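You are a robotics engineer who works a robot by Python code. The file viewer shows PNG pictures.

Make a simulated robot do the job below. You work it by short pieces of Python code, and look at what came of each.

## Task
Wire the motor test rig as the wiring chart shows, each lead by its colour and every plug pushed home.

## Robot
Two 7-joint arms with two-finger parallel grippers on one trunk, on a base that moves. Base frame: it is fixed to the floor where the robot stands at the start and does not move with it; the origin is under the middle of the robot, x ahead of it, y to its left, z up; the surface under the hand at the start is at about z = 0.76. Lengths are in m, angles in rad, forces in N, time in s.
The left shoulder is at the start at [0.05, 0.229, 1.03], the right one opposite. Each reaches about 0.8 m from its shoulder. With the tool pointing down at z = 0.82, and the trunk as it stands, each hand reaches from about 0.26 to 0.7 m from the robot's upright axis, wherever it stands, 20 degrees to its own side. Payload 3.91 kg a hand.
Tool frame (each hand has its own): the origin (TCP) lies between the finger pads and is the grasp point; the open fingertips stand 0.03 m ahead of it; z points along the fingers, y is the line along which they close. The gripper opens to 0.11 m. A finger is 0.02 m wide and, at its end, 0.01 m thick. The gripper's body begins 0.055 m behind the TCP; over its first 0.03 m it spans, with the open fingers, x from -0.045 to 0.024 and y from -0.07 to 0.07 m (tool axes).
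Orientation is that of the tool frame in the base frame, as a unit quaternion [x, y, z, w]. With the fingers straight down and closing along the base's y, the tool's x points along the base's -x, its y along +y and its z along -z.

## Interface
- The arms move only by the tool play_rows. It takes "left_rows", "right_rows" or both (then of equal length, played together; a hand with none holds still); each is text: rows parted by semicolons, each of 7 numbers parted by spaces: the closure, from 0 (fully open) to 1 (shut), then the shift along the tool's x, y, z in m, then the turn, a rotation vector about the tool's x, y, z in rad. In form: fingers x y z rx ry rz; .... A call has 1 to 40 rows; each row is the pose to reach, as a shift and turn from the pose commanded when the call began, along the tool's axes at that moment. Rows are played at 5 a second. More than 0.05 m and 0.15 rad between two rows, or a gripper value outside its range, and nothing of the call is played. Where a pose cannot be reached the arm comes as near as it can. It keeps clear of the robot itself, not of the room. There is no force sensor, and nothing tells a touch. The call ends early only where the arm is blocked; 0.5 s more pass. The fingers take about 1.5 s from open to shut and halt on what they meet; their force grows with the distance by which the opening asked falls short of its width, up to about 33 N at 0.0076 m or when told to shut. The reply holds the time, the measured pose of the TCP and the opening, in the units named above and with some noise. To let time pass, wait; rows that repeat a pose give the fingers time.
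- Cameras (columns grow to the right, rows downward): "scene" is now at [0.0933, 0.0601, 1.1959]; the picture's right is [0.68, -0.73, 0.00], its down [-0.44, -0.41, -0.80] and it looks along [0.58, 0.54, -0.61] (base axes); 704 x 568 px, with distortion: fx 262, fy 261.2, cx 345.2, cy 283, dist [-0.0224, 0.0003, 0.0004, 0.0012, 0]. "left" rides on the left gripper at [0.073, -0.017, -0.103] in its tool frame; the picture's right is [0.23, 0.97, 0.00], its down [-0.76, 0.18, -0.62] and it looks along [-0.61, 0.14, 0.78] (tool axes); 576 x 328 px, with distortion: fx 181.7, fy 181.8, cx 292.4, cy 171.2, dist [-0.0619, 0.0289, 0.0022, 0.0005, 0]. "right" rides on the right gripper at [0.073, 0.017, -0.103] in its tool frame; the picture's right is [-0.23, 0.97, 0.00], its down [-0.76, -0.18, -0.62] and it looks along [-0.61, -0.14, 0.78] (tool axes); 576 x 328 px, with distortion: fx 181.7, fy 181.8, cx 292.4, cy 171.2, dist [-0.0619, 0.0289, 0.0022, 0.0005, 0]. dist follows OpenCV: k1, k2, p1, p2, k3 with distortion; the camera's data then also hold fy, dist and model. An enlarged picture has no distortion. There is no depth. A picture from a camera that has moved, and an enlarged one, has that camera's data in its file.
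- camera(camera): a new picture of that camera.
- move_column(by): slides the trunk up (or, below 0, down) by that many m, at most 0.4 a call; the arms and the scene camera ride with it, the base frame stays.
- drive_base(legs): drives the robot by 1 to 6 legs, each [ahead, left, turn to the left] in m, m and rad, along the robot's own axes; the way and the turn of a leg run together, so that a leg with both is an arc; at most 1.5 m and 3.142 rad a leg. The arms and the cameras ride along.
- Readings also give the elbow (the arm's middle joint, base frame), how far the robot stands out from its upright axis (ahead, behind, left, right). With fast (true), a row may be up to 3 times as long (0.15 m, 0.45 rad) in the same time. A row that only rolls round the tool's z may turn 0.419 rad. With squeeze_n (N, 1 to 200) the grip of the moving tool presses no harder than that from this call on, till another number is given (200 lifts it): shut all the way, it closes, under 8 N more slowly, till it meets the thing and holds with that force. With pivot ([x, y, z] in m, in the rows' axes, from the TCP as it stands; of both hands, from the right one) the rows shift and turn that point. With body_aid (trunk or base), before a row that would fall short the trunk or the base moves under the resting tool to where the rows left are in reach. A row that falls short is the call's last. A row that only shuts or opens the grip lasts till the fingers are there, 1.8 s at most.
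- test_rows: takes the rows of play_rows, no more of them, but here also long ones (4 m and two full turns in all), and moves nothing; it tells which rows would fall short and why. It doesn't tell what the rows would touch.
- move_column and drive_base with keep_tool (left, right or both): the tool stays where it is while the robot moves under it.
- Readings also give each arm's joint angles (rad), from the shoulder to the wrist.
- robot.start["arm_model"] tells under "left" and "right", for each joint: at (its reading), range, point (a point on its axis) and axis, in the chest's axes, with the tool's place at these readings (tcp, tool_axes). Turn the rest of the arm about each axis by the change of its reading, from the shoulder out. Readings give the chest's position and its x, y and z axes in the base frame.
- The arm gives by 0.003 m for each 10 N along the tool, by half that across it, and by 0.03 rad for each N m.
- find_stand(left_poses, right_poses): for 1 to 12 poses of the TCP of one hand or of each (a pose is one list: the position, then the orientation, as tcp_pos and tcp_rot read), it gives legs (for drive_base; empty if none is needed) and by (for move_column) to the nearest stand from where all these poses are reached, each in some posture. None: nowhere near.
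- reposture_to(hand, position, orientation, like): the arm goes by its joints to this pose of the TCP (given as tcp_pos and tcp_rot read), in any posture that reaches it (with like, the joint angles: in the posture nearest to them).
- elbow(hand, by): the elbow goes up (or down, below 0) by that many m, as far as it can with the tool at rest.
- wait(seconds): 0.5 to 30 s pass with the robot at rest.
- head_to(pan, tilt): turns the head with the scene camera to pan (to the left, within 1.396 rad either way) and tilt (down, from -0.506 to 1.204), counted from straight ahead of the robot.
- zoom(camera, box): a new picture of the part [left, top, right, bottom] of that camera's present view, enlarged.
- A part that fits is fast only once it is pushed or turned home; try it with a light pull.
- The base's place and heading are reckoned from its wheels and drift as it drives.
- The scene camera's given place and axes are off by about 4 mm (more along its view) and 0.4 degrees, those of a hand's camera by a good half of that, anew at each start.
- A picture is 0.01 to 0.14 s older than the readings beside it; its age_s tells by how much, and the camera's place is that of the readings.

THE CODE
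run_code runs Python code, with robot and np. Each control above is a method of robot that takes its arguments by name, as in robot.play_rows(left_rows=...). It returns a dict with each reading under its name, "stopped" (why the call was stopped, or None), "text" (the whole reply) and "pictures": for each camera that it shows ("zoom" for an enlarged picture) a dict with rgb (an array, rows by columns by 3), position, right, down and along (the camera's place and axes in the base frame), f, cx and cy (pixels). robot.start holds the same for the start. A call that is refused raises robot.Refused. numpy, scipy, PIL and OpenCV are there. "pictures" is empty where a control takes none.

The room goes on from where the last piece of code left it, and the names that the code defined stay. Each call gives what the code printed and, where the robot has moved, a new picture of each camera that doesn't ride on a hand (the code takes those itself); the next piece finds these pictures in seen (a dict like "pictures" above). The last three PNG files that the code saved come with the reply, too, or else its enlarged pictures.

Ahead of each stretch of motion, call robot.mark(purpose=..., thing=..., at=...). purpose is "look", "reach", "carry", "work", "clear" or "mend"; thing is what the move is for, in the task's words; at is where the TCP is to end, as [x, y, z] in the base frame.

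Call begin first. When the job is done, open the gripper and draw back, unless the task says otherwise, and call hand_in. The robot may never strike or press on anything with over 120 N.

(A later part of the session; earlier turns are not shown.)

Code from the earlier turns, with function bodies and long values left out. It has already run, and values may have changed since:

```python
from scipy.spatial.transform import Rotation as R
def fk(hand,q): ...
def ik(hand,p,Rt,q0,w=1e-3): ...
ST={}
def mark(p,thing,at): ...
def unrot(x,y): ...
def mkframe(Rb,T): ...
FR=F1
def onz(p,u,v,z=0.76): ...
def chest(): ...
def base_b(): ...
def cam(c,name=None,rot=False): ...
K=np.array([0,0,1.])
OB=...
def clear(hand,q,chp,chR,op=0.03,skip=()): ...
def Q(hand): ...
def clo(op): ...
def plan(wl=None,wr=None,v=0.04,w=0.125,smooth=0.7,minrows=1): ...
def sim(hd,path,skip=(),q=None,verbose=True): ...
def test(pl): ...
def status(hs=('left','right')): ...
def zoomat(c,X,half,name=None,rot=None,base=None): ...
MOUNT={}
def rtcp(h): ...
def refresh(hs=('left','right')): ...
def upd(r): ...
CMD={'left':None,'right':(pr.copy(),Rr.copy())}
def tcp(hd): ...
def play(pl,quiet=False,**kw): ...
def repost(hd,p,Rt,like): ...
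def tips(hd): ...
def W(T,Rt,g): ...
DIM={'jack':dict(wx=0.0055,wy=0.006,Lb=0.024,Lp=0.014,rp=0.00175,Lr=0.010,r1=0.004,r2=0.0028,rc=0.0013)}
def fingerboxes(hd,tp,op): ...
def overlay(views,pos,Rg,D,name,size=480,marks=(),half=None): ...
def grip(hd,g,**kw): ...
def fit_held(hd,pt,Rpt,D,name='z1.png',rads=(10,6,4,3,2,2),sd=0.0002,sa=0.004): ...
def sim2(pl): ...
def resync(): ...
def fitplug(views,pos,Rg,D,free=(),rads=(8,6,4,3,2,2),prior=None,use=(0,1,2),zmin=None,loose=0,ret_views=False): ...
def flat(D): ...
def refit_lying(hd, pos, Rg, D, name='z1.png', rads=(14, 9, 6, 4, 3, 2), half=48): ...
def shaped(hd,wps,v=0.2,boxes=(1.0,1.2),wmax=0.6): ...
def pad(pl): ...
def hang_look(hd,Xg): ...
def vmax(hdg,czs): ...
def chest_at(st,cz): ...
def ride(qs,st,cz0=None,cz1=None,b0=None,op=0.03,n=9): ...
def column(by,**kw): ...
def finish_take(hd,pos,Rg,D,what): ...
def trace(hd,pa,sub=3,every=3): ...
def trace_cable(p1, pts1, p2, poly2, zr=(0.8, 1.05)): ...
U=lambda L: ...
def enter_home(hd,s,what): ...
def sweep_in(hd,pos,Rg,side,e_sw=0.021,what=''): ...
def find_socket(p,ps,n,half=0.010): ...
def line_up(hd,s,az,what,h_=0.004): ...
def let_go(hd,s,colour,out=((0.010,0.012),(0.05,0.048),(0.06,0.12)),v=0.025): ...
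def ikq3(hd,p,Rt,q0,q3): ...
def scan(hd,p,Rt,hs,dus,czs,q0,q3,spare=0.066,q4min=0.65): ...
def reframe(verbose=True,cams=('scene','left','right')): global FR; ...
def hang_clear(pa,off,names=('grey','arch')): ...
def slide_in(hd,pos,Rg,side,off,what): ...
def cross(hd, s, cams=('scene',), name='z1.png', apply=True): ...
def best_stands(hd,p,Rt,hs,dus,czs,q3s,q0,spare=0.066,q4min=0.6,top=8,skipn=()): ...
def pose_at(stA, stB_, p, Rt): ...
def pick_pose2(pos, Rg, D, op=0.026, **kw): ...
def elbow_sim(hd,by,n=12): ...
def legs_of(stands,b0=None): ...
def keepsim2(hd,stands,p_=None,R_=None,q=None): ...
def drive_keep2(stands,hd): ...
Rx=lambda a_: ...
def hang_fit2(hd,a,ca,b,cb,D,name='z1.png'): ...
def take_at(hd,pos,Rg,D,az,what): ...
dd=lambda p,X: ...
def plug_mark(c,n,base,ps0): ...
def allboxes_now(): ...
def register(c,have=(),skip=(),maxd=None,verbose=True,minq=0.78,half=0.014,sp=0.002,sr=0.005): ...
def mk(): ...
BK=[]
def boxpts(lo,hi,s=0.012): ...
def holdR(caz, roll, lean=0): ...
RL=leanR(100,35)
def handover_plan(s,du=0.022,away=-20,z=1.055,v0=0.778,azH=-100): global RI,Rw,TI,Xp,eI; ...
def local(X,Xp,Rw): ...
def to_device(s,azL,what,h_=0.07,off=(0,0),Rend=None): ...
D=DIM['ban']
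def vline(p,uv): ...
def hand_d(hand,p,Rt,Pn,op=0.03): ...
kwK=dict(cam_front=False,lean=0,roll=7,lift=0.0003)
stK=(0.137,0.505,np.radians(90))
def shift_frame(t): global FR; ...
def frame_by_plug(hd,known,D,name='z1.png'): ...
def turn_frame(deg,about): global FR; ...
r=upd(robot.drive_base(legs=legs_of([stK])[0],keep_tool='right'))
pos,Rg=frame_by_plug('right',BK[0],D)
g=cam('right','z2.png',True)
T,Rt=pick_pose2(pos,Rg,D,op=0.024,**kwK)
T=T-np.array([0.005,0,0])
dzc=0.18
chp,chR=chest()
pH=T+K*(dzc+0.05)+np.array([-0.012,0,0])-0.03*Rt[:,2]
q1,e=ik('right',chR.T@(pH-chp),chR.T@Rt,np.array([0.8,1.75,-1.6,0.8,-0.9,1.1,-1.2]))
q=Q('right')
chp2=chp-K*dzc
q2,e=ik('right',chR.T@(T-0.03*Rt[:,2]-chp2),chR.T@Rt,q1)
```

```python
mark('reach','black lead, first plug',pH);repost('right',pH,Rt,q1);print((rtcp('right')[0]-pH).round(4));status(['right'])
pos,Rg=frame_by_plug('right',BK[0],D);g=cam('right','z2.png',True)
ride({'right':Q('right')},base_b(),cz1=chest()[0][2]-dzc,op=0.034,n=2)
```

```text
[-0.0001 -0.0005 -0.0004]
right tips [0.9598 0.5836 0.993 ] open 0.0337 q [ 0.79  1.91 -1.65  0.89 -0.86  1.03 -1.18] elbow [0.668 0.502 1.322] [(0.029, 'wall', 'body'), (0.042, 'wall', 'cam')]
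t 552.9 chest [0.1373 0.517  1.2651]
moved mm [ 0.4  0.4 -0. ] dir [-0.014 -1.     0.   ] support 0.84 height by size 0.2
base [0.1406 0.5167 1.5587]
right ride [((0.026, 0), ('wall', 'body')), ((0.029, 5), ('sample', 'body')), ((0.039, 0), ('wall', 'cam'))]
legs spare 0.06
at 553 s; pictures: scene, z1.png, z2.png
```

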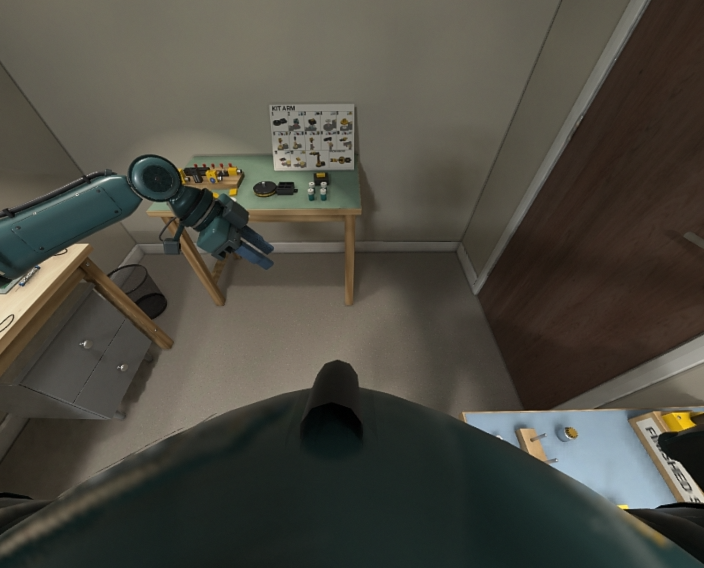

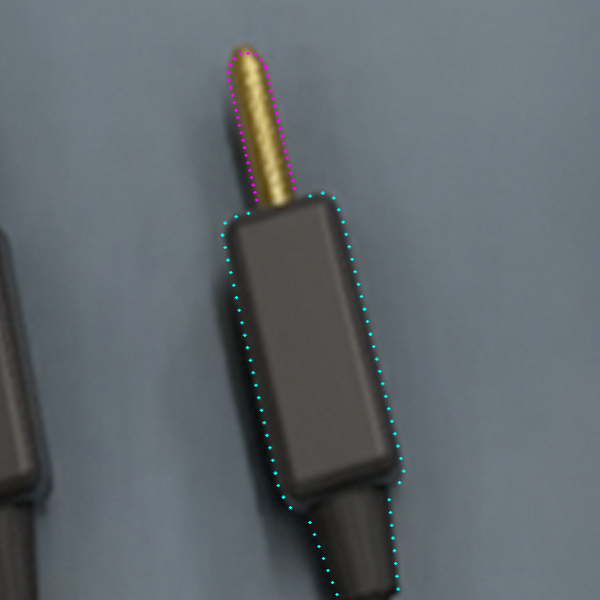

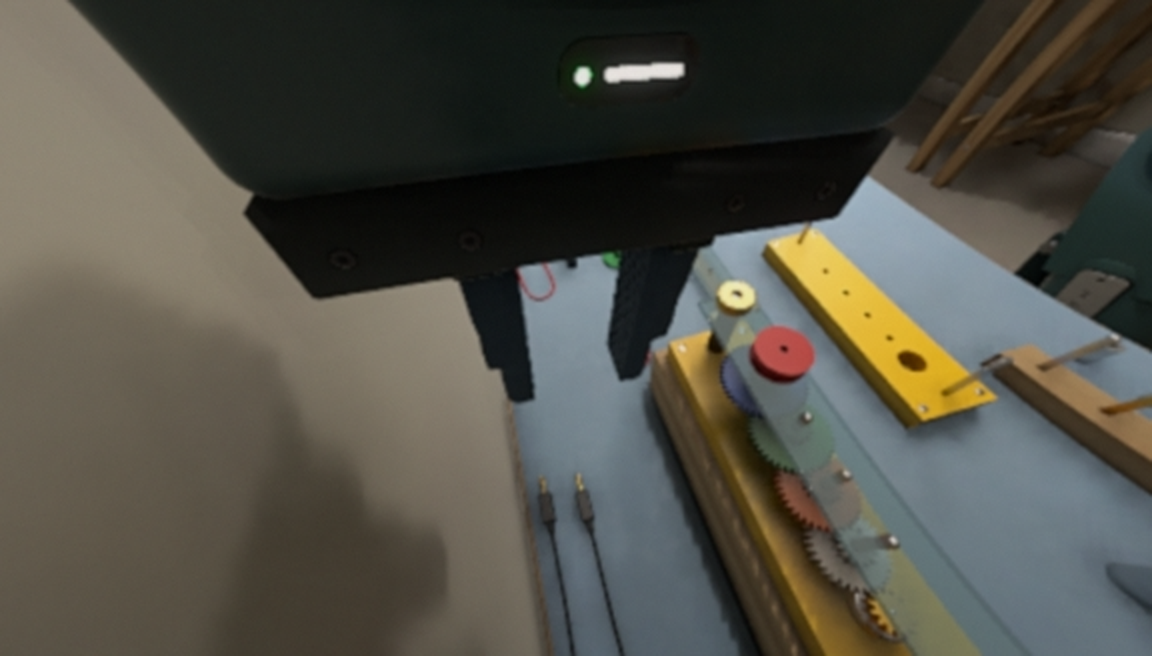

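```python
mark('reach','black lead, first plug',pH-K*dzc);column(-dzc);status(['right'])
pos,Rg=refit_lying('right',pos,Rg,D,name='z1.png');g=cam('right','z2.png',True)
gz=zoomat('right',pos,48);cp,cR=tcp('right');ps=(cp+cR@MOUNT['right'][0],cR@MOUNT['right'][1])
o=fitplug([(gz,ps,fingerboxes('right',tcp('right'),ST['right_opening']))],pos,Rg,D,rads=(5,3,2,2),prior=flat(D),free=('Lp','Lb'));print({k:round(float(v),4) for k,v in o[2].items()});overlay(o[3],*o[:3],'z3.png',size=700)
T,Rt=pick_pose2(pos,Rg,D,op=0.024,**kwK);T=T-np.array([0.004,0,0]);print(T,tips('right'))
pl=plan(wr=[W(T+[0,0,0.015],Rt,clo(0.03)),W(T,Rt,clo(0.03))],v=0.01);sim('right',pl['right']);test(pl)
```

```text
column None  chest [0.1382 0.518  1.0865]
right tips [0.9582 0.5833 0.8148] open 0.0337 q [ 0.78  1.91 -1.65  0.89 -0.84  1.03 -1.18] elbow [0.663 0.503 1.144] [(0.026, 'sample', 'body'), (0.029, 'wall', 'body')]
t 555.7 chest [0.1382 0.518  1.0865]
moved mm [-1.   0.6 -0. ] dir [-0.013 -1.    -0.   ] support 0.71 height by size -1.6
{'wx': 0.0059, 'wy': 0.0059, 'Lb': 0.025, 'Lp': 0.0158, 'rp': 0.002, 'Lr': 0.009, 'r1': 0.0042, 'r2': 0.0028, 'rc': 0.0013}
[0.9718 0.5843 0.763 ] [0.9582 0.5833 0.8148]
right 8 rows; ikerr 0.0000 q end [ 0.86  1.74 -1.89  0.7  -0.66  0.98 -1.3 ] elbow [0.676 0.531 1.104] [((0.017, 7), ('wall', 'body')), ((0.025, 0), ('sample', 'body')), ((0.03, 5), ('wall', 'cam')), ((0.032, 5), ('wall', 'wrist'))]
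test: every row is in reach
at 556 s; pictures: scene, z1.png, z2.png, z3.png
```

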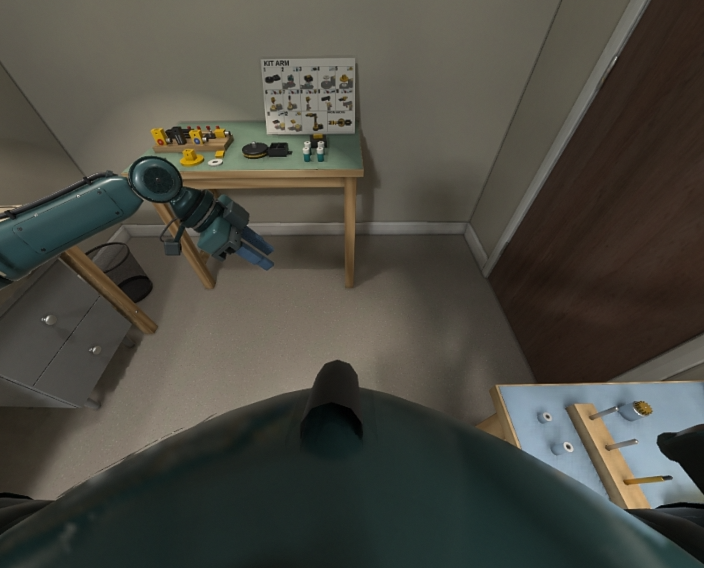

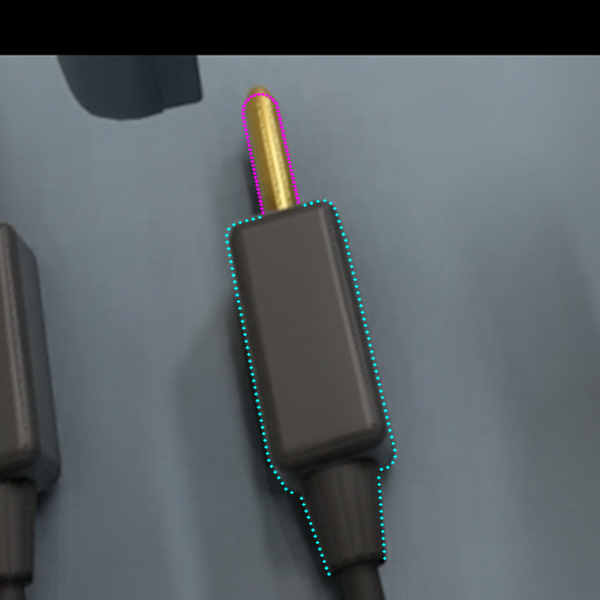

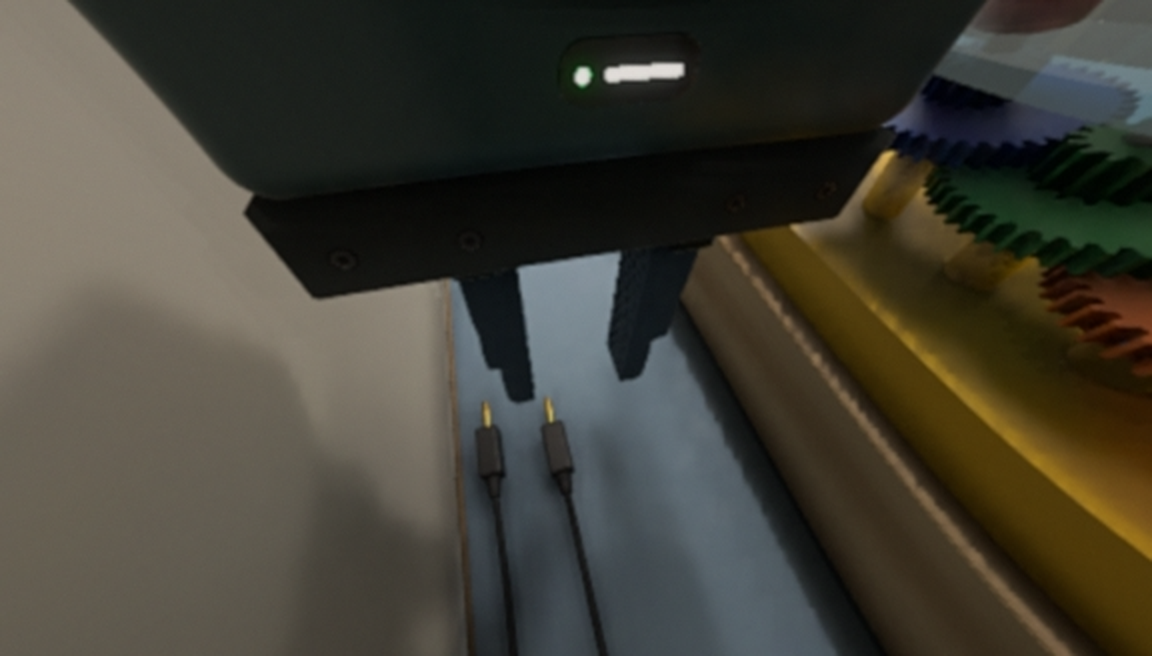

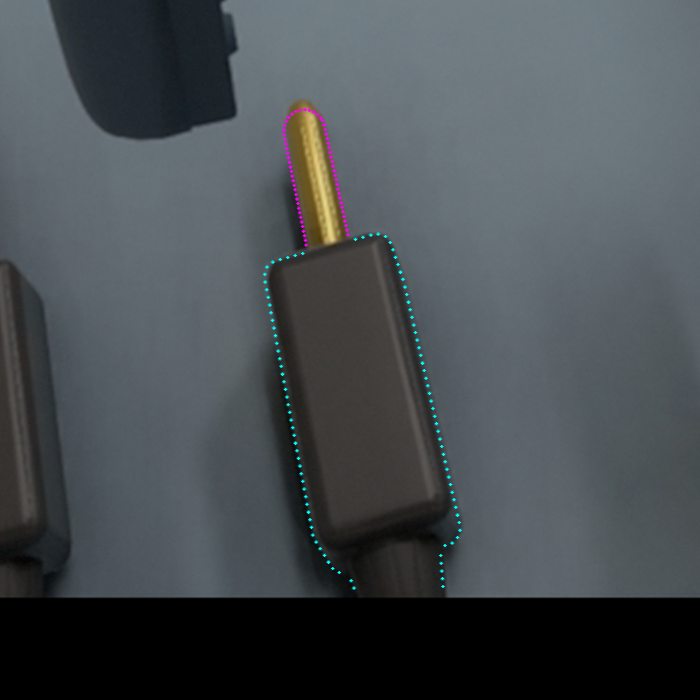

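```python
DIM['ban'].update(Lp=0.0167,Lb=0.025);D=DIM['ban']
T=T+K*0.0003
pl=plan(wr=[W(T+[0,0,0.016],Rt,clo(0.028)),W(T,Rt,clo(0.028))],v=0.01)
mark('reach','black lead, first plug',pl['right'][-1][0]);play(pl);status(['right'])
pos,Rg=refit_lying('right',pos,Rg,D,name='z1.png',rads=(10,6,4,3,2))
cp,cR=tcp('right');pt,Rpt=cR.T@(pos-cp),cR.T@Rg;print((pt*1000).round(1))
if abs(pt[1])<0.007 and pt[2]<0.030:
    grip('right',1.0);pt[1]=0;o=fit_held('right',pt,Rpt,D,'z2.png')
```

```text
right end err mm [0.7 0.6 0.4] cam [ 0.1 -0.7  0.7] deg [ 0.06  0.13 -0.24]
right tips [0.9718 0.5843 0.7633] open 0.0283 q [ 0.86  1.73 -1.9   0.68 -0.64  0.99 -1.31] elbow [0.676 0.534 1.101] [(0.016, 'wall', 'body'), (0.028, 'sample', 'body')]
t 557.7 chest [0.138  0.518  1.0865]
moved mm [0.1 0.5 0.1] dir [-0.009 -1.    -0.002] support 0.74 height by size 0.7
[ 1.5  4.  27.8]
right held: front [ 1.14  0.56 27.14] alpha -89.8 side 1.0 support 0.59 open 0.0107
at 559 s; pictures: scene, z1.png, z2.png
```

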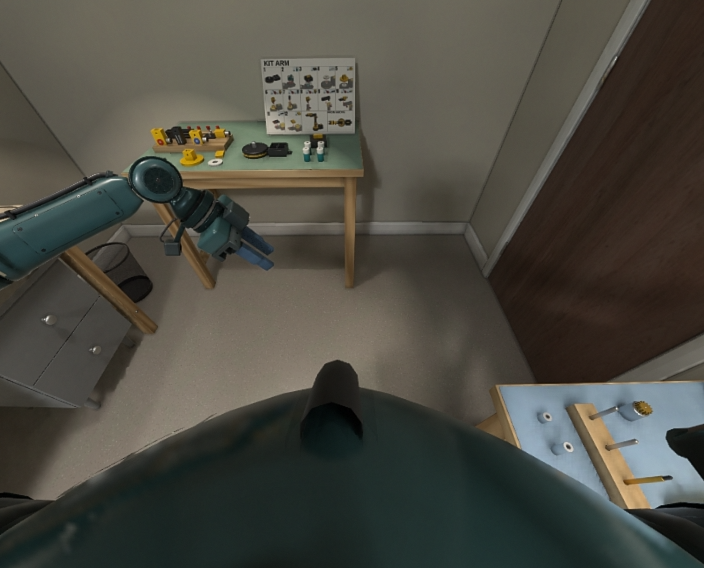

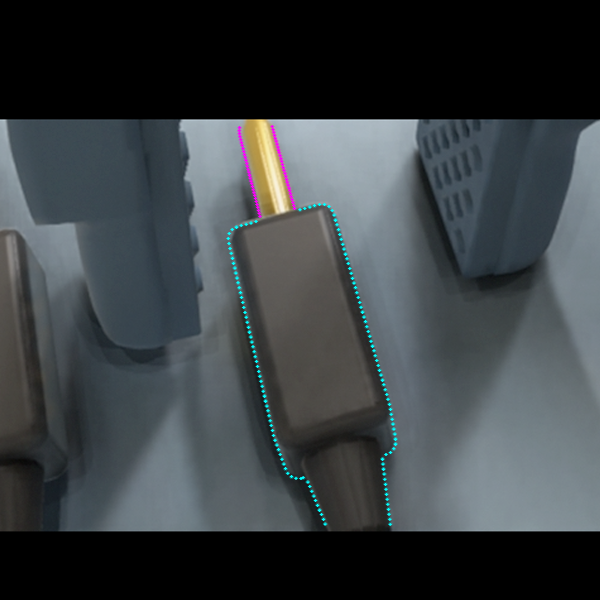

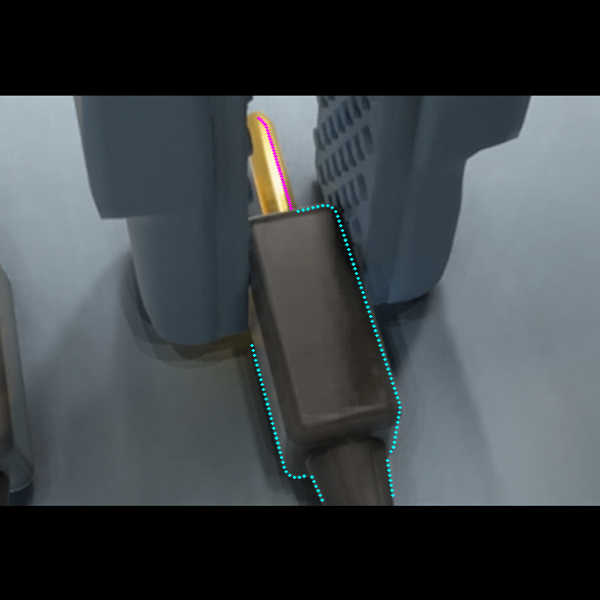

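```python
mark('carry','black lead',[0.94,0.54,1.11]);column(0.18)
Rt=tcp('right')[1];R1=holdR(90,24,0);print(R1[:,2].round(2))
pl=plan(wr=[W([0.97,0.565,1.02],R.from_matrix([Rt,R1]).mean().as_matrix(),1),W([0.962,0.53,1.085],R1,1)],v=0.025);qs=sim('right',pl['right']);test(pl)
play(pl);status(['right'])
g=cam('right','z1.png',True);g2=zoomat('right',[0.98,0.61,0.77],70,'z2.png')
stM=(0.142,0.48,np.radians(42));stL=(0.236,0.09,0.0)
q=keepsim2('right',[(0.122,0.50,np.radians(65)),stM])
```

```text
column None  chest [0.1386 0.5173 1.2639]
[ 0.41 -0.   -0.91]
right 9 rows; ikerr 0.0000 q end [ 0.68  2.29 -1.6   1.32 -0.99  0.72 -1.05] elbow [0.613 0.442 1.411] [((0.019, 0), ('wall', 'body')), ((0.031, 0), ('wall', 'cam')), ((0.033, 0), ('wall', 'wrist')), ((0.043, 0), ('wall', 'finger'))]
test: every row is in reach
right end err mm [-0.5  1.5 -0.4] cam [-1.4 -0.3 -0. ] deg [-0.22  0.11  0.26]
right tips [0.962 0.53  1.085] open 0.0107 q [ 0.68  2.28 -1.59  1.31 -0.99  0.72 -1.05] elbow [0.61  0.444 1.412] [(0.054, 'wall', 'body'), (0.059, 'wall', 'finger')]
t 564.0 chest [0.1386 0.5173 1.264 ]
[0.137 0.513 1.474] [ 0.57  2.22 -1.44  1.34 -1.04  0.73 -0.97] 0.0 (0.051, 'wall', 'finger') (0.569, 'rods', 'finger') 0.059
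[0.134 0.509 1.389] [ 0.46  2.15 -1.24  1.33 -1.11  0.77 -0.9 ] 0.0 (0.051, 'wall', 'finger') (0.54, 'rods', 'finger') 0.059
[0.13  0.506 1.304] [ 0.33  2.06 -1.    1.31 -1.2   0.83 -0.83] 0.0 (0.051, 'wall', 'finger') (0.51, 'rods', 'finger') 0.061
[0.126 0.503 1.219] [ 0.14  1.97 -0.69  1.26 -1.3   0.91 -0.78] 0.0 (0.051, 'wall', 'finger') (0.48, 'rods', 'finger') 0.064
[0.122 0.5   1.134] [-0.24  1.97 -0.31  1.2  -1.28  0.93 -0.78] 0.0 (0.051, 'wall', 'finger') (0.45, 'rods', 'finger') 0.069
[0.127 0.497 1.054] [-0.52  2.06 -0.08  1.17 -1.2   0.89 -0.77] 0.0 (0.051, 'wall', 'finger') (0.414, 'rods', 'finger') 0.067
[0.131 0.493 0.974] [-0.72  2.17  0.08  1.13 -1.12  0.87 -0.77] 0.0 (0.051, 'wall', 'finger') (0.38, 'rods', 'finger') 0.067
[0.135 0.489 0.894] [-0.87  2.29  0.19  1.07 -1.05  0.87 -0.79] 0.0 (0.051, 'wall', 'finger') (0.346, 'rods', 'finger') 0.068
[0.139 0.485 0.813] [-0.99  2.41  0.29  0.99 -0.99  0.88 -0.81] 0.0 (0.051, 'wall', 'finger') (0.314, 'rods', 'finger') 0.071
[0.142 0.48  0.733] [-1.09  2.53  0.38  0.88 -0.94  0.91 -0.83] 0.0 (0.051, 'wall', 'finger') (0.285, 'rods', 'finger') 0.076
at 564 s; pictures: scene, z1.png, z2.png
```

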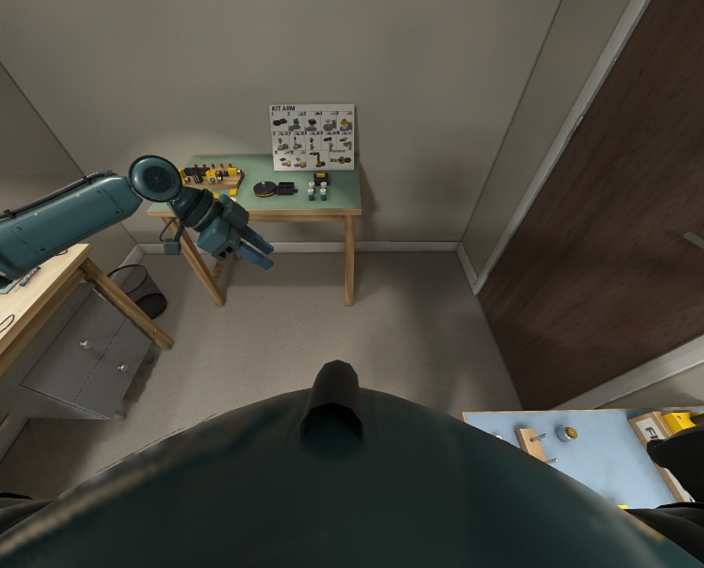

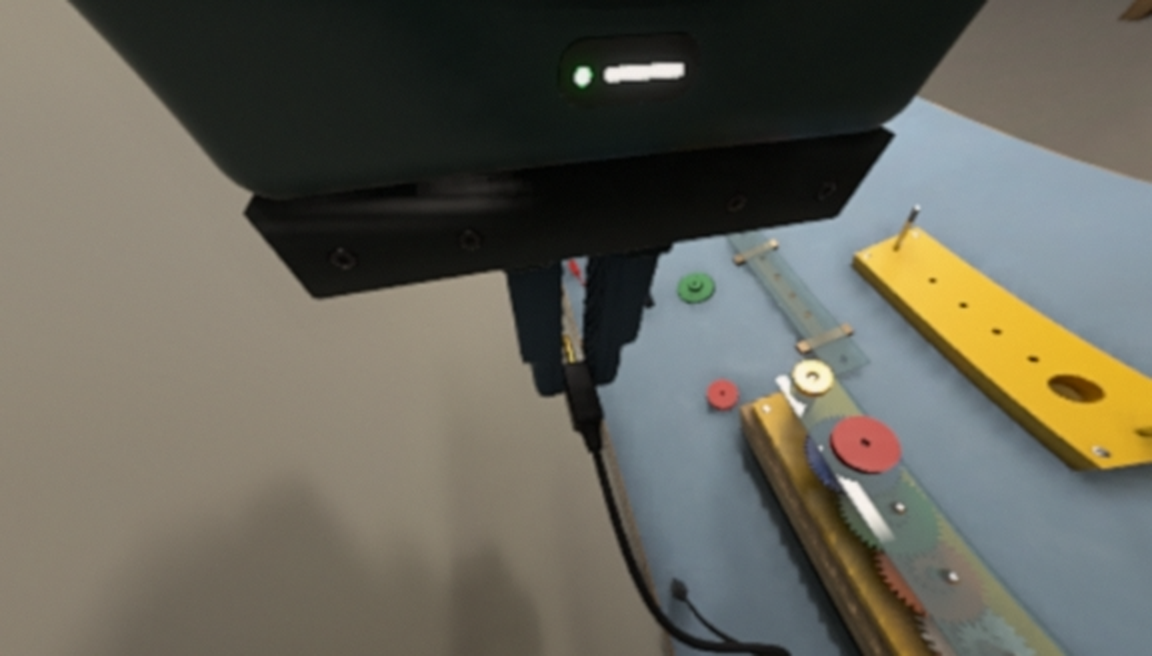

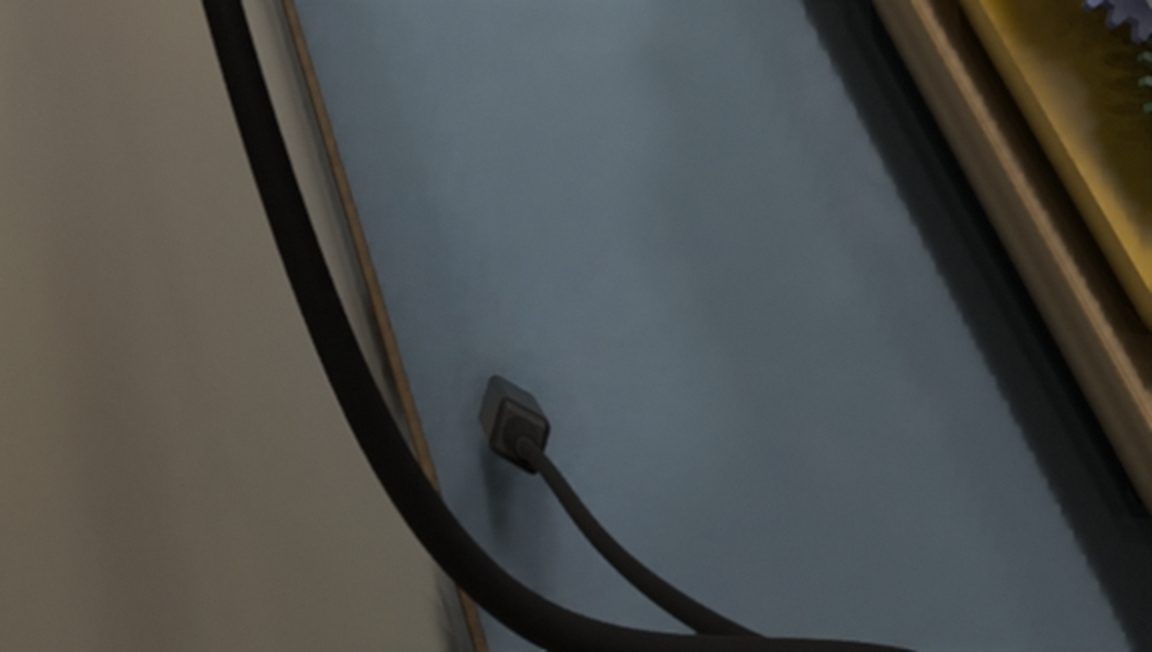

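```python
for by in(-0.08,-0.13):
    q=elbow_sim('right',by);print(by,q.round(2));q=keepsim2('right',[(0.122,0.50,np.radians(65)),stM],q=q)
    chp,chR=chest_at(stM,1.265)
    for X_,ro in(((0.93,0.50,1.2),28),((0.86,0.40,1.31),34),((0.79,0.30,1.34),37),((0.72,0.2,1.35),40)):
        R_=holdR(90,ro,-6);q,e=ik('right',chR.T@(W(X_,R_,1)[0]-chp),chR.T@R_,q);print('   lift',X_,q.round(2),round(e,4))
    for s_ in legs_of([stL],stM)[1]:
        chp,chR=chest_at(s_,1.265);q,e=ik('right',chR.T@(W(X_,R_,1)[0]-chp),chR.T@R_,q);print('   ',s_.round(3),q.round(2),round(e,4),round(vmax(s_[2],[1.27])-s_[0],3))
```

```text
-0.08 [ 1.22  2.29 -1.53  1.32 -1.54  1.06 -0.91]
[0.137 0.513 1.474] [ 1.18  2.18 -1.46  1.34 -1.58  1.09 -0.85] 0.0 (0.051, 'wall', 'finger') (0.569, 'rods', 'finger') 0.059
[0.134 0.509 1.389] [ 1.15  2.05 -1.37  1.33 -1.63  1.13 -0.81] 0.0 (0.051, 'wall', 'finger') (0.54, 'rods', 'finger') 0.059
[0.13  0.506 1.304] [ 1.13  1.9  -1.27  1.31 -1.7   1.19 -0.78] 0.0 (0.051, 'wall', 'finger') (0.51, 'rods', 'finger') 0.061
[0.126 0.503 1.219] [ 1.15  1.74 -1.18  1.26 -1.79  1.27 -0.78] 0.0 (0.051, 'wall', 'finger') (0.48, 'rods', 'finger') 0.064
[0.122 0.5   1.134] [ 1.2   1.57 -1.12  1.19 -1.89  1.34 -0.79] 0.0 (0.051, 'wall', 'finger') (0.45, 'rods', 'finger') 0.069
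[0.127 0.497 1.054] [ 1.25  1.42 -1.11  1.17 -1.97  1.39 -0.78] 0.0 (0.051, 'wall', 'finger') (0.414, 'rods', 'finger') 0.067
[0.131 0.493 0.974] [ 1.31  1.28 -1.11  1.13 -2.03  1.42 -0.77] 0.0 (0.051, 'wall', 'finger') (0.38, 'rods', 'finger') 0.067
[0.135 0.489 0.894] [ 1.35  1.13 -1.13  1.07 -2.07  1.44 -0.78] 0.0 (0.051, 'wall', 'finger') (0.346, 'rods', 'finger') 0.068
[0.139 0.485 0.813] [ 1.4   0.97 -1.15  0.99 -2.1   1.44 -0.79] 0.0 (0.051, 'wall', 'finger') (0.314, 'rods', 'finger') 0.071
[0.142 0.48  0.733] [ 1.43  0.81 -1.17  0.88 -2.13  1.43 -0.81] 0.0 (0.051, 'wall', 'finger') (0.285, 'rods', 'finger') 0.076
   lift (0.93, 0.5, 1.2) [ 1.55  1.01 -1.08  1.2  -2.06  1.6  -0.79] 0.0
   lift (0.86, 0.4, 1.31) [ 1.71  1.28 -0.97  1.55 -1.99  1.85 -0.8 ] 0.0
   lift (0.79, 0.3, 1.34) [ 1.79  1.57 -0.88  1.78 -1.84  1.95 -0.87] 0.0
   lift (0.72, 0.2, 1.35) [ 1.81  1.89 -0.75  1.89 -1.69  1.98 -1.04] 0.0
    [0.183 0.409 0.586] [ 1.04  1.62 -0.03  2.07 -1.61  1.98 -0.68] 0.0001 0.052
    [0.214 0.333 0.44 ] [ 0.2   2.18  0.46  2.11 -1.28  1.35 -0.45] 0.0 0.039
    [0.233 0.254 0.293] [-0.14  2.54  0.77  2.   -1.17  1.15 -0.29] 0.0 0.036
    [0.241 0.172 0.147] [-0.85  2.54  1.57  1.93 -1.56  1.41 -0.14] 0.0451 0.047
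    [0.236 0.09  0.   ] [-0.93  2.54  1.57  2.   -1.64  1.01 -0.17] 0.142 0.071
-0.13 [ 1.49  2.28 -1.51  1.32 -1.77  1.25 -0.93]
[0.137 0.513 1.474] [ 1.48  2.16 -1.49  1.34 -1.79  1.26 -0.87] 0.0 (0.051, 'wall', 'finger') (0.569, 'rods', 'finger') 0.059
[0.134 0.509 1.389] [ 1.47  2.03 -1.47  1.33 -1.81  1.28 -0.83] 0.0 (0.051, 'wall', 'finger') (0.54, 'rods', 'finger') 0.059
[0.13  0.506 1.304] [ 1.46  1.88 -1.44  1.31 -1.83  1.3  -0.8 ] 0.0 (0.051, 'wall', 'finger') (0.51, 'rods', 'finger') 0.061
[0.126 0.503 1.219] [ 1.46  1.73 -1.42  1.26 -1.86  1.32 -0.79] 0.0 (0.051, 'wall', 'finger') (0.48, 'rods', 'finger') 0.064
[0.122 0.5   1.134] [ 1.48  1.57 -1.4   1.19 -1.89  1.34 -0.79] 0.0 (0.051, 'wall', 'finger') (0.45, 'rods', 'finger') 0.069
[0.127 0.497 1.054] [ 1.49  1.44 -1.4   1.17 -1.92  1.36 -0.76] 0.0 (0.051, 'wall', 'finger') (0.414, 'rods', 'finger') 0.067
[0.131 0.493 0.974] [ 1.51  1.3  -1.4   1.13 -1.94  1.37 -0.75] 0.0 (0.051, 'wall', 'finger') (0.38, 'rods', 'finger') 0.067
[0.135 0.489 0.894] [ 1.52  1.15 -1.41  1.07 -1.95  1.37 -0.75] 0.0 (0.051, 'wall', 'finger') (0.346, 'rods', 'finger') 0.068
[0.139 0.485 0.813] [ 1.53  0.99 -1.41  0.99 -1.96  1.37 -0.75] 0.0 (0.051, 'wall', 'finger') (0.314, 'rods', 'finger') 0.071
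[0.142 0.48  0.733] [ 1.54  0.83 -1.42  0.88 -1.97  1.36 -0.78] 0.0 (0.051, 'wall', 'finger') (0.285, 'rods', 'finger') 0.076
   lift (0.93, 0.5, 1.2) [ 1.7   1.04 -1.34  1.2  -1.94  1.52 -0.75] 0.0
   lift (0.86, 0.4, 1.31) [ 1.9   1.31 -1.22  1.55 -1.92  1.79 -0.78] 0.0
   lift (0.79, 0.3, 1.34) [ 2.01  1.57 -1.1   1.78 -1.84  1.95 -0.87] 0.0
   lift (0.72, 0.2, 1.35) [ 1.81  1.89 -0.74  1.89 -1.69  1.98 -1.04] 0.0
    [0.183 0.409 0.586] [ 1.04  1.62 -0.03  2.07 -1.61  1.98 -0.68] 0.0001 0.052
    [0.214 0.333 0.44 ] [ 0.2   2.18  0.46  2.11 -1.28  1.35 -0.45] 0.0 0.039
    [0.233 0.254 0.293] [-0.14  2.54  0.77  2.   -1.17  1.15 -0.29] 0.0 0.036
    [0.241 0.172 0.147] [-0.85  2.54  1.57  1.93 -1.56  1.41 -0.14] 0.0451 0.047
    [0.236 0.09  0.   ] [-0.93  2.54  1.57  2.   -1.64  1.01 -0.17] 0.142 0.071
at 564 s; pictures: none, as the robot has not moved
```

```python
q=elbow_sim('right',-0.13);chp0,chR0=chest()
for s_ in legs_of([(0.122,0.50,np.radians(65)),stM])[1]:
    chp,chR=chest_at(s_,1.265);q,e=ik('right',chR.T@(tcp('right')[0]-chp),chR.T@tcp('right')[1],q)
qM=q.copy()
for X_,ro,le in(((0.955,0.50,1.17),27,-6),((0.92,0.36,1.25),33,-16),((0.84,0.26,1.275),37,-22),((0.765,0.20,1.28),40,-25)):
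    R_=holdR(85,ro,le);q,e=ik('right',chR.T@(W(X_,R_,1)[0]-chp),chR.T@R_,q);print('   lift',X_,q.round(2),round(e,4))
for s_ in legs_of([(0.17,0.28,np.radians(18)),stL],stM)[1]:
    chp,chR=chest_at(s_,1.265);q,e=ik('right',chR.T@(W(X_,R_,1)[0]-chp),chR.T@R_,q);print('   ',s_.round(3),q.round(2),round(e,4),round(vmax(s_[2],[1.27])-s_[0],3))
```

```text
lift (0.955, 0.5, 1.17) [ 1.66  0.97 -1.37  1.06 -1.96  1.46 -0.72] 0.0
   lift (0.92, 0.36, 1.25) [ 1.76  1.43 -1.25  1.39 -1.81  1.46 -0.92] 0.0
   lift (0.84, 0.26, 1.275) [ 1.86  1.81 -1.2   1.65 -1.63  1.49 -1.07] 0.0
   lift (0.765, 0.2, 1.28) [ 1.96  2.08 -1.15  1.81 -1.5   1.56 -1.19] 0.0
    [0.154 0.441 0.649] [ 1.94  1.96 -1.21  1.93 -1.51  1.48 -1.03] 0.0 0.073
    [0.163 0.402 0.565] [ 1.9   1.79 -1.24  2.01 -1.55  1.41 -0.86] 0.0 0.075
    [0.169 0.361 0.482] [ 1.87  1.59 -1.27  2.03 -1.62  1.37 -0.7 ] 0.0 0.08
    [0.171 0.321 0.398] [ 1.85  1.35 -1.3   2.01 -1.69  1.34 -0.57] 0.0 0.087
    [0.17  0.28  0.314] [ 1.84  1.11 -1.33  1.93 -1.75  1.32 -0.47] 0.0 0.097
    [0.188 0.244 0.251] [ 1.85  0.93 -1.35  1.92 -1.79  1.32 -0.36] 0.0 0.086
    [0.204 0.207 0.188] [ 1.86  0.75 -1.37  1.88 -1.83  1.33 -0.27] 0.0 0.079
    [0.217 0.168 0.126] [ 1.87  0.55 -1.38  1.81 -1.86  1.32 -0.2 ] 0.0 0.074
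    [0.228 0.13  0.063] [ 1.88  0.36 -1.4   1.71 -1.88  1.31 -0.16] 0.0 0.071
    [0.236 0.09  0.   ] [ 1.89  0.16 -1.4   1.58 -1.9   1.29 -0.15] 0.0 0.071
at 564 s; pictures: none, as the robot has not moved
```

```python
mark('carry','black lead to the rig',tcp('right')[0])
upd(robot.elbow(hand='right',by=-0.13));print(Q('right').round(2))
r=upd(robot.drive_base(legs=legs_of([(0.122,0.50,np.radians(65)),stM])[0],keep_tool='right'));resync();print(r.get('stopped'));reframe(cams=('scene',));status();print(base_b())
T0=tips('right');Rt=tcp('right')[1]
pa=shaped('right',[W(T0+[-0.005,-0.01,0.085],holdR(88,27,-6),1),W([0.925,0.36,1.255],holdR(85,33,-16),1),W([0.845,0.25,1.28],holdR(85,37,-22),1),W([0.765,0.19,1.28],holdR(85,40,-25),1)],v=0.2)
pL=plan(wl=[W(pose_at(base_b(),stL,np.array([0.735,0.42,1.02]),RL)[0],pose_at(base_b(),stL,np.zeros(3),RL)[1],clo(0.034))],v=0.02)['left']
pl=pad({'right':pa,'left':pL});qs=sim2(pl);test(pl);trace('right',pa,every=5)
print(min((round(float(np.linalg.norm(OB[n][None]-(p_+0.03*R_[:,2]+[0.01,0.08,-0.35]+np.linspace(0,0.2,11)[:,None]*K)[:,None],axis=2).min()),3),n,i) for i,(p_,R_,g_) in enumerate(pa) for n in('sample','spacer1','spacer2','post1')))
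```

```text
[ 1.48  2.27 -1.51  1.32 -1.76  1.24 -0.93]
None
reframe: only 2 sockets
left tips [0.3949 0.9205 1.0506] open 0.0336 q [ 1.23  0.95 -1.24  1.77  1.76 -1.17 -0.67] elbow [-0.004  0.988  1.207] [(0.29, 'rods', 'finger'), (0.366, 'motor', 'finger')]
right tips [0.9615 0.5389 1.0848] open 0.0107 q [ 1.51  0.8  -1.34  0.83 -2.02  1.37 -0.81] elbow [0.644 0.349 1.258] [(0.054, 'wall', 'body'), (0.059, 'wall', 'finger')]
t 573.4 chest [0.1402 0.4808 1.2642]
[0.143  0.4778 0.7477]
left 25 rows; ikerr 0.0000 q end [ 1.14  1.16 -1.18  1.44  1.98 -1.31 -1.23] elbow [-0.07   0.975  1.212] [((0.293, 0), ('rods', 'finger')), ((0.369, 0), ('motor', 'finger')), ((0.374, 0), ('rods', 'body')), ((0.403, 0), ('rods', 'wrist'))]
right 25 rows; ikerr 0.0000 q end [ 1.87  2.11 -1.1   1.78 -1.46  1.52 -1.24] elbow [0.415 0.049 1.231] [((0.056, 0), ('wall', 'body')), ((0.06, 0), ('wall', 'finger')), ((0.085, 0), ('wall', 'cam')), ((0.088, 0), ('wall', 'wrist'))]
hands apart (0.482, 0, 'right', 'upper') grip distance [0.69 0.75 0.82 0.92 0.97 1.01 1.03 1.03 1.03] max 1.031
test: every row is in reach
    [ 1.51  0.81 -1.34  0.84 -2.02  1.38 -0.8 ] 0.0
    [ 1.56  0.91 -1.31  0.97 -2.    1.42 -0.78] 0.0
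    [ 1.65  1.31 -1.19  1.34 -1.88  1.48 -0.85] 0.0
    [ 1.75  1.83 -1.12  1.65 -1.61  1.46 -1.07] 0.0
    [ 1.85  2.1  -1.1   1.77 -1.46  1.5  -1.23] 0.0
    [ 1.86  2.12 -1.09  1.78 -1.46  1.51 -1.24] 0.0
  max joint step 0.11
(0.069, 'sample', 10)
at 573 s; pictures: scene, 2979_zoom.png
```

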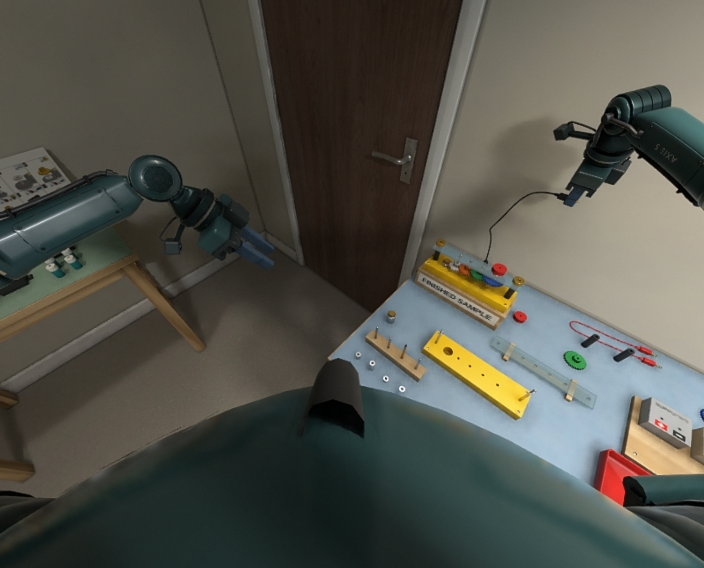

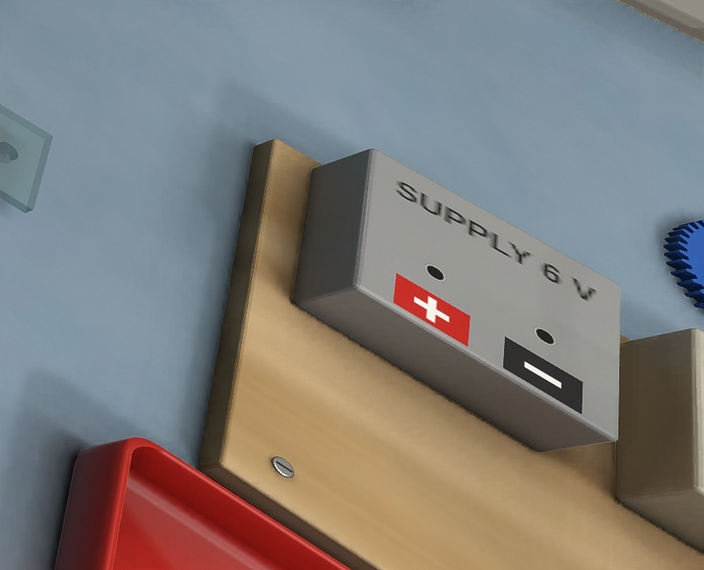

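```python
mark('carry','black lead',pa[-1][0]);play(pl)
c=zoomat('scene',[0.77,0.28,1.0],110,'z1.png');g=cam('right','z2.png',True)
sts=[(0.17,0.28,np.radians(18)),stL];keepsim2('right',sts);
```

```text
right end err mm [0.7 0.9 0.9] cam [-0.5 -0.3  0.6] deg [-0.23 -0.04  0.19]
left end err mm [-0.5 -1.5  0.5] cam [-1.5 -1.   0. ] deg [-0.02 -0.08  0.09]
[0.155 0.439 0.659] [ 1.84  2.01 -1.14  1.92 -1.47  1.44 -1.06] 0.0 (0.215, 'chart', 'elb') (0.344, 'rods', 'finger') 0.071
[0.164 0.4   0.573] [ 1.8   1.84 -1.16  2.   -1.52  1.39 -0.89] 0.0 (0.217, 'chart', 'elb') (0.281, 'rods', 'finger') 0.073
[0.169 0.36  0.487] [ 1.78  1.62 -1.18  2.03 -1.6   1.36 -0.73] 0.0 (0.219, 'chart', 'elb') (0.228, 'rods', 'finger') 0.079
[0.171 0.32  0.4  ] [ 1.77  1.38 -1.21  2.01 -1.68  1.35 -0.59] 0.0 (0.222, 'chart', 'elb') (0.187, 'rods', 'finger') 0.086
[0.17  0.28  0.314] [ 1.77  1.13 -1.25  1.94 -1.76  1.34 -0.5 ] 0.0 (0.229, 'chart', 'elb') (0.174, 'rods', 'finger') 0.097
[0.188 0.244 0.251] [ 1.78  0.96 -1.27  1.94 -1.81  1.35 -0.39] 0.0 (0.234, 'chart', 'elb') (0.175, 'rods', 'finger') 0.086
[0.204 0.207 0.188] [ 1.79  0.77 -1.29  1.9  -1.85  1.36 -0.29] 0.0 (0.24, 'chart', 'upper') (0.168, 'post2', 'finger') 0.079
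[0.217 0.168 0.126] [ 1.81  0.58 -1.32  1.83 -1.89  1.36 -0.23] 0.0 (0.246, 'chart', 'upper') (0.147, 'sample', 'finger') 0.074
[0.228 0.13  0.063] [ 1.82  0.38 -1.34  1.73 -1.91  1.35 -0.18] 0.0 (0.25, 'wall', 'finger') (0.129, 'sample', 'finger') 0.071
[0.236 0.09  0.   ] [ 1.84  0.19 -1.35  1.61 -1.93  1.33 -0.16] 0.0 (0.25, 'wall', 'finger') (0.136, 'sample', 'finger') 0.071
at 579 s; pictures: scene, z1.png, z2.png
```

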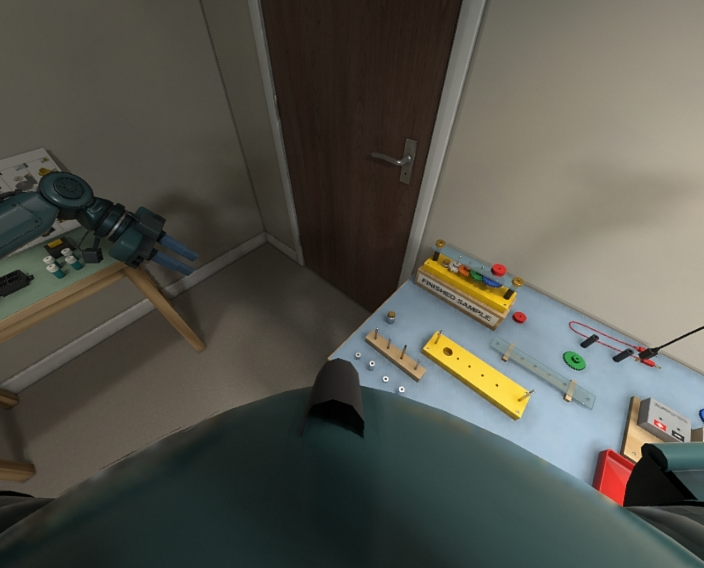

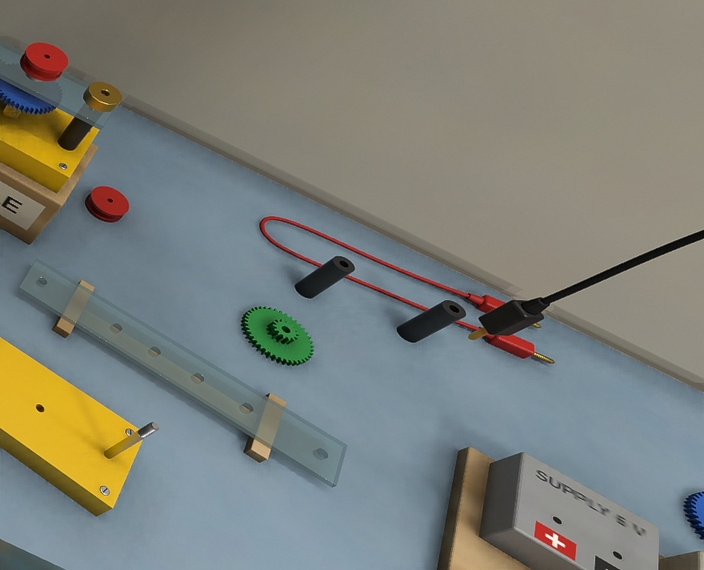

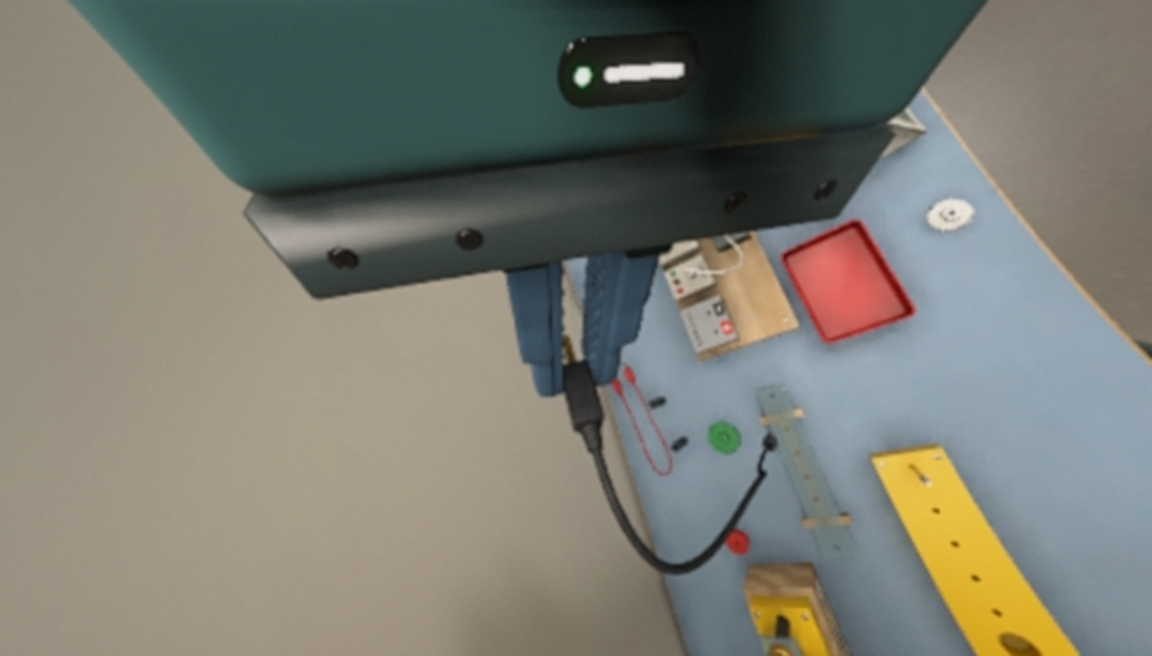

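```python
mark('carry','black lead to the rig',tcp('right')[0]);r=drive_keep2(sts,'right');status()
a,b=hang_look('left',np.array([0.765,0.29,0.97]))
```

```text
reframe [ -6.4 -10. ] mm -1.29 deg from ['V+', 'GND', 'S+', 'S-', 'S+', 'S-'] worst 1.0 mm base [ 0.233   0.0916 -0.0128]
stopped None
left tips [0.7334 0.4106 1.0194] open 0.0336 q [ 1.13  1.16 -1.18  1.44  1.98 -1.3  -1.23] elbow [0.419 0.593 1.214] [(0.141, 'sample', 'finger'), (0.16, 'sample', 'body')]
right tips [0.7659 0.1803 1.2813] open 0.0107 q [ 1.81  0.18 -1.32  1.58 -1.95  1.35 -0.21] elbow [ 0.575 -0.184  1.342] [(0.255, 'chart', 'upper'), (0.256, 'wall', 'finger')]
t 588.4 chest [0.2305 0.0888 1.2663]
moves px 0
at 589 s; pictures: scene, z1.png
```

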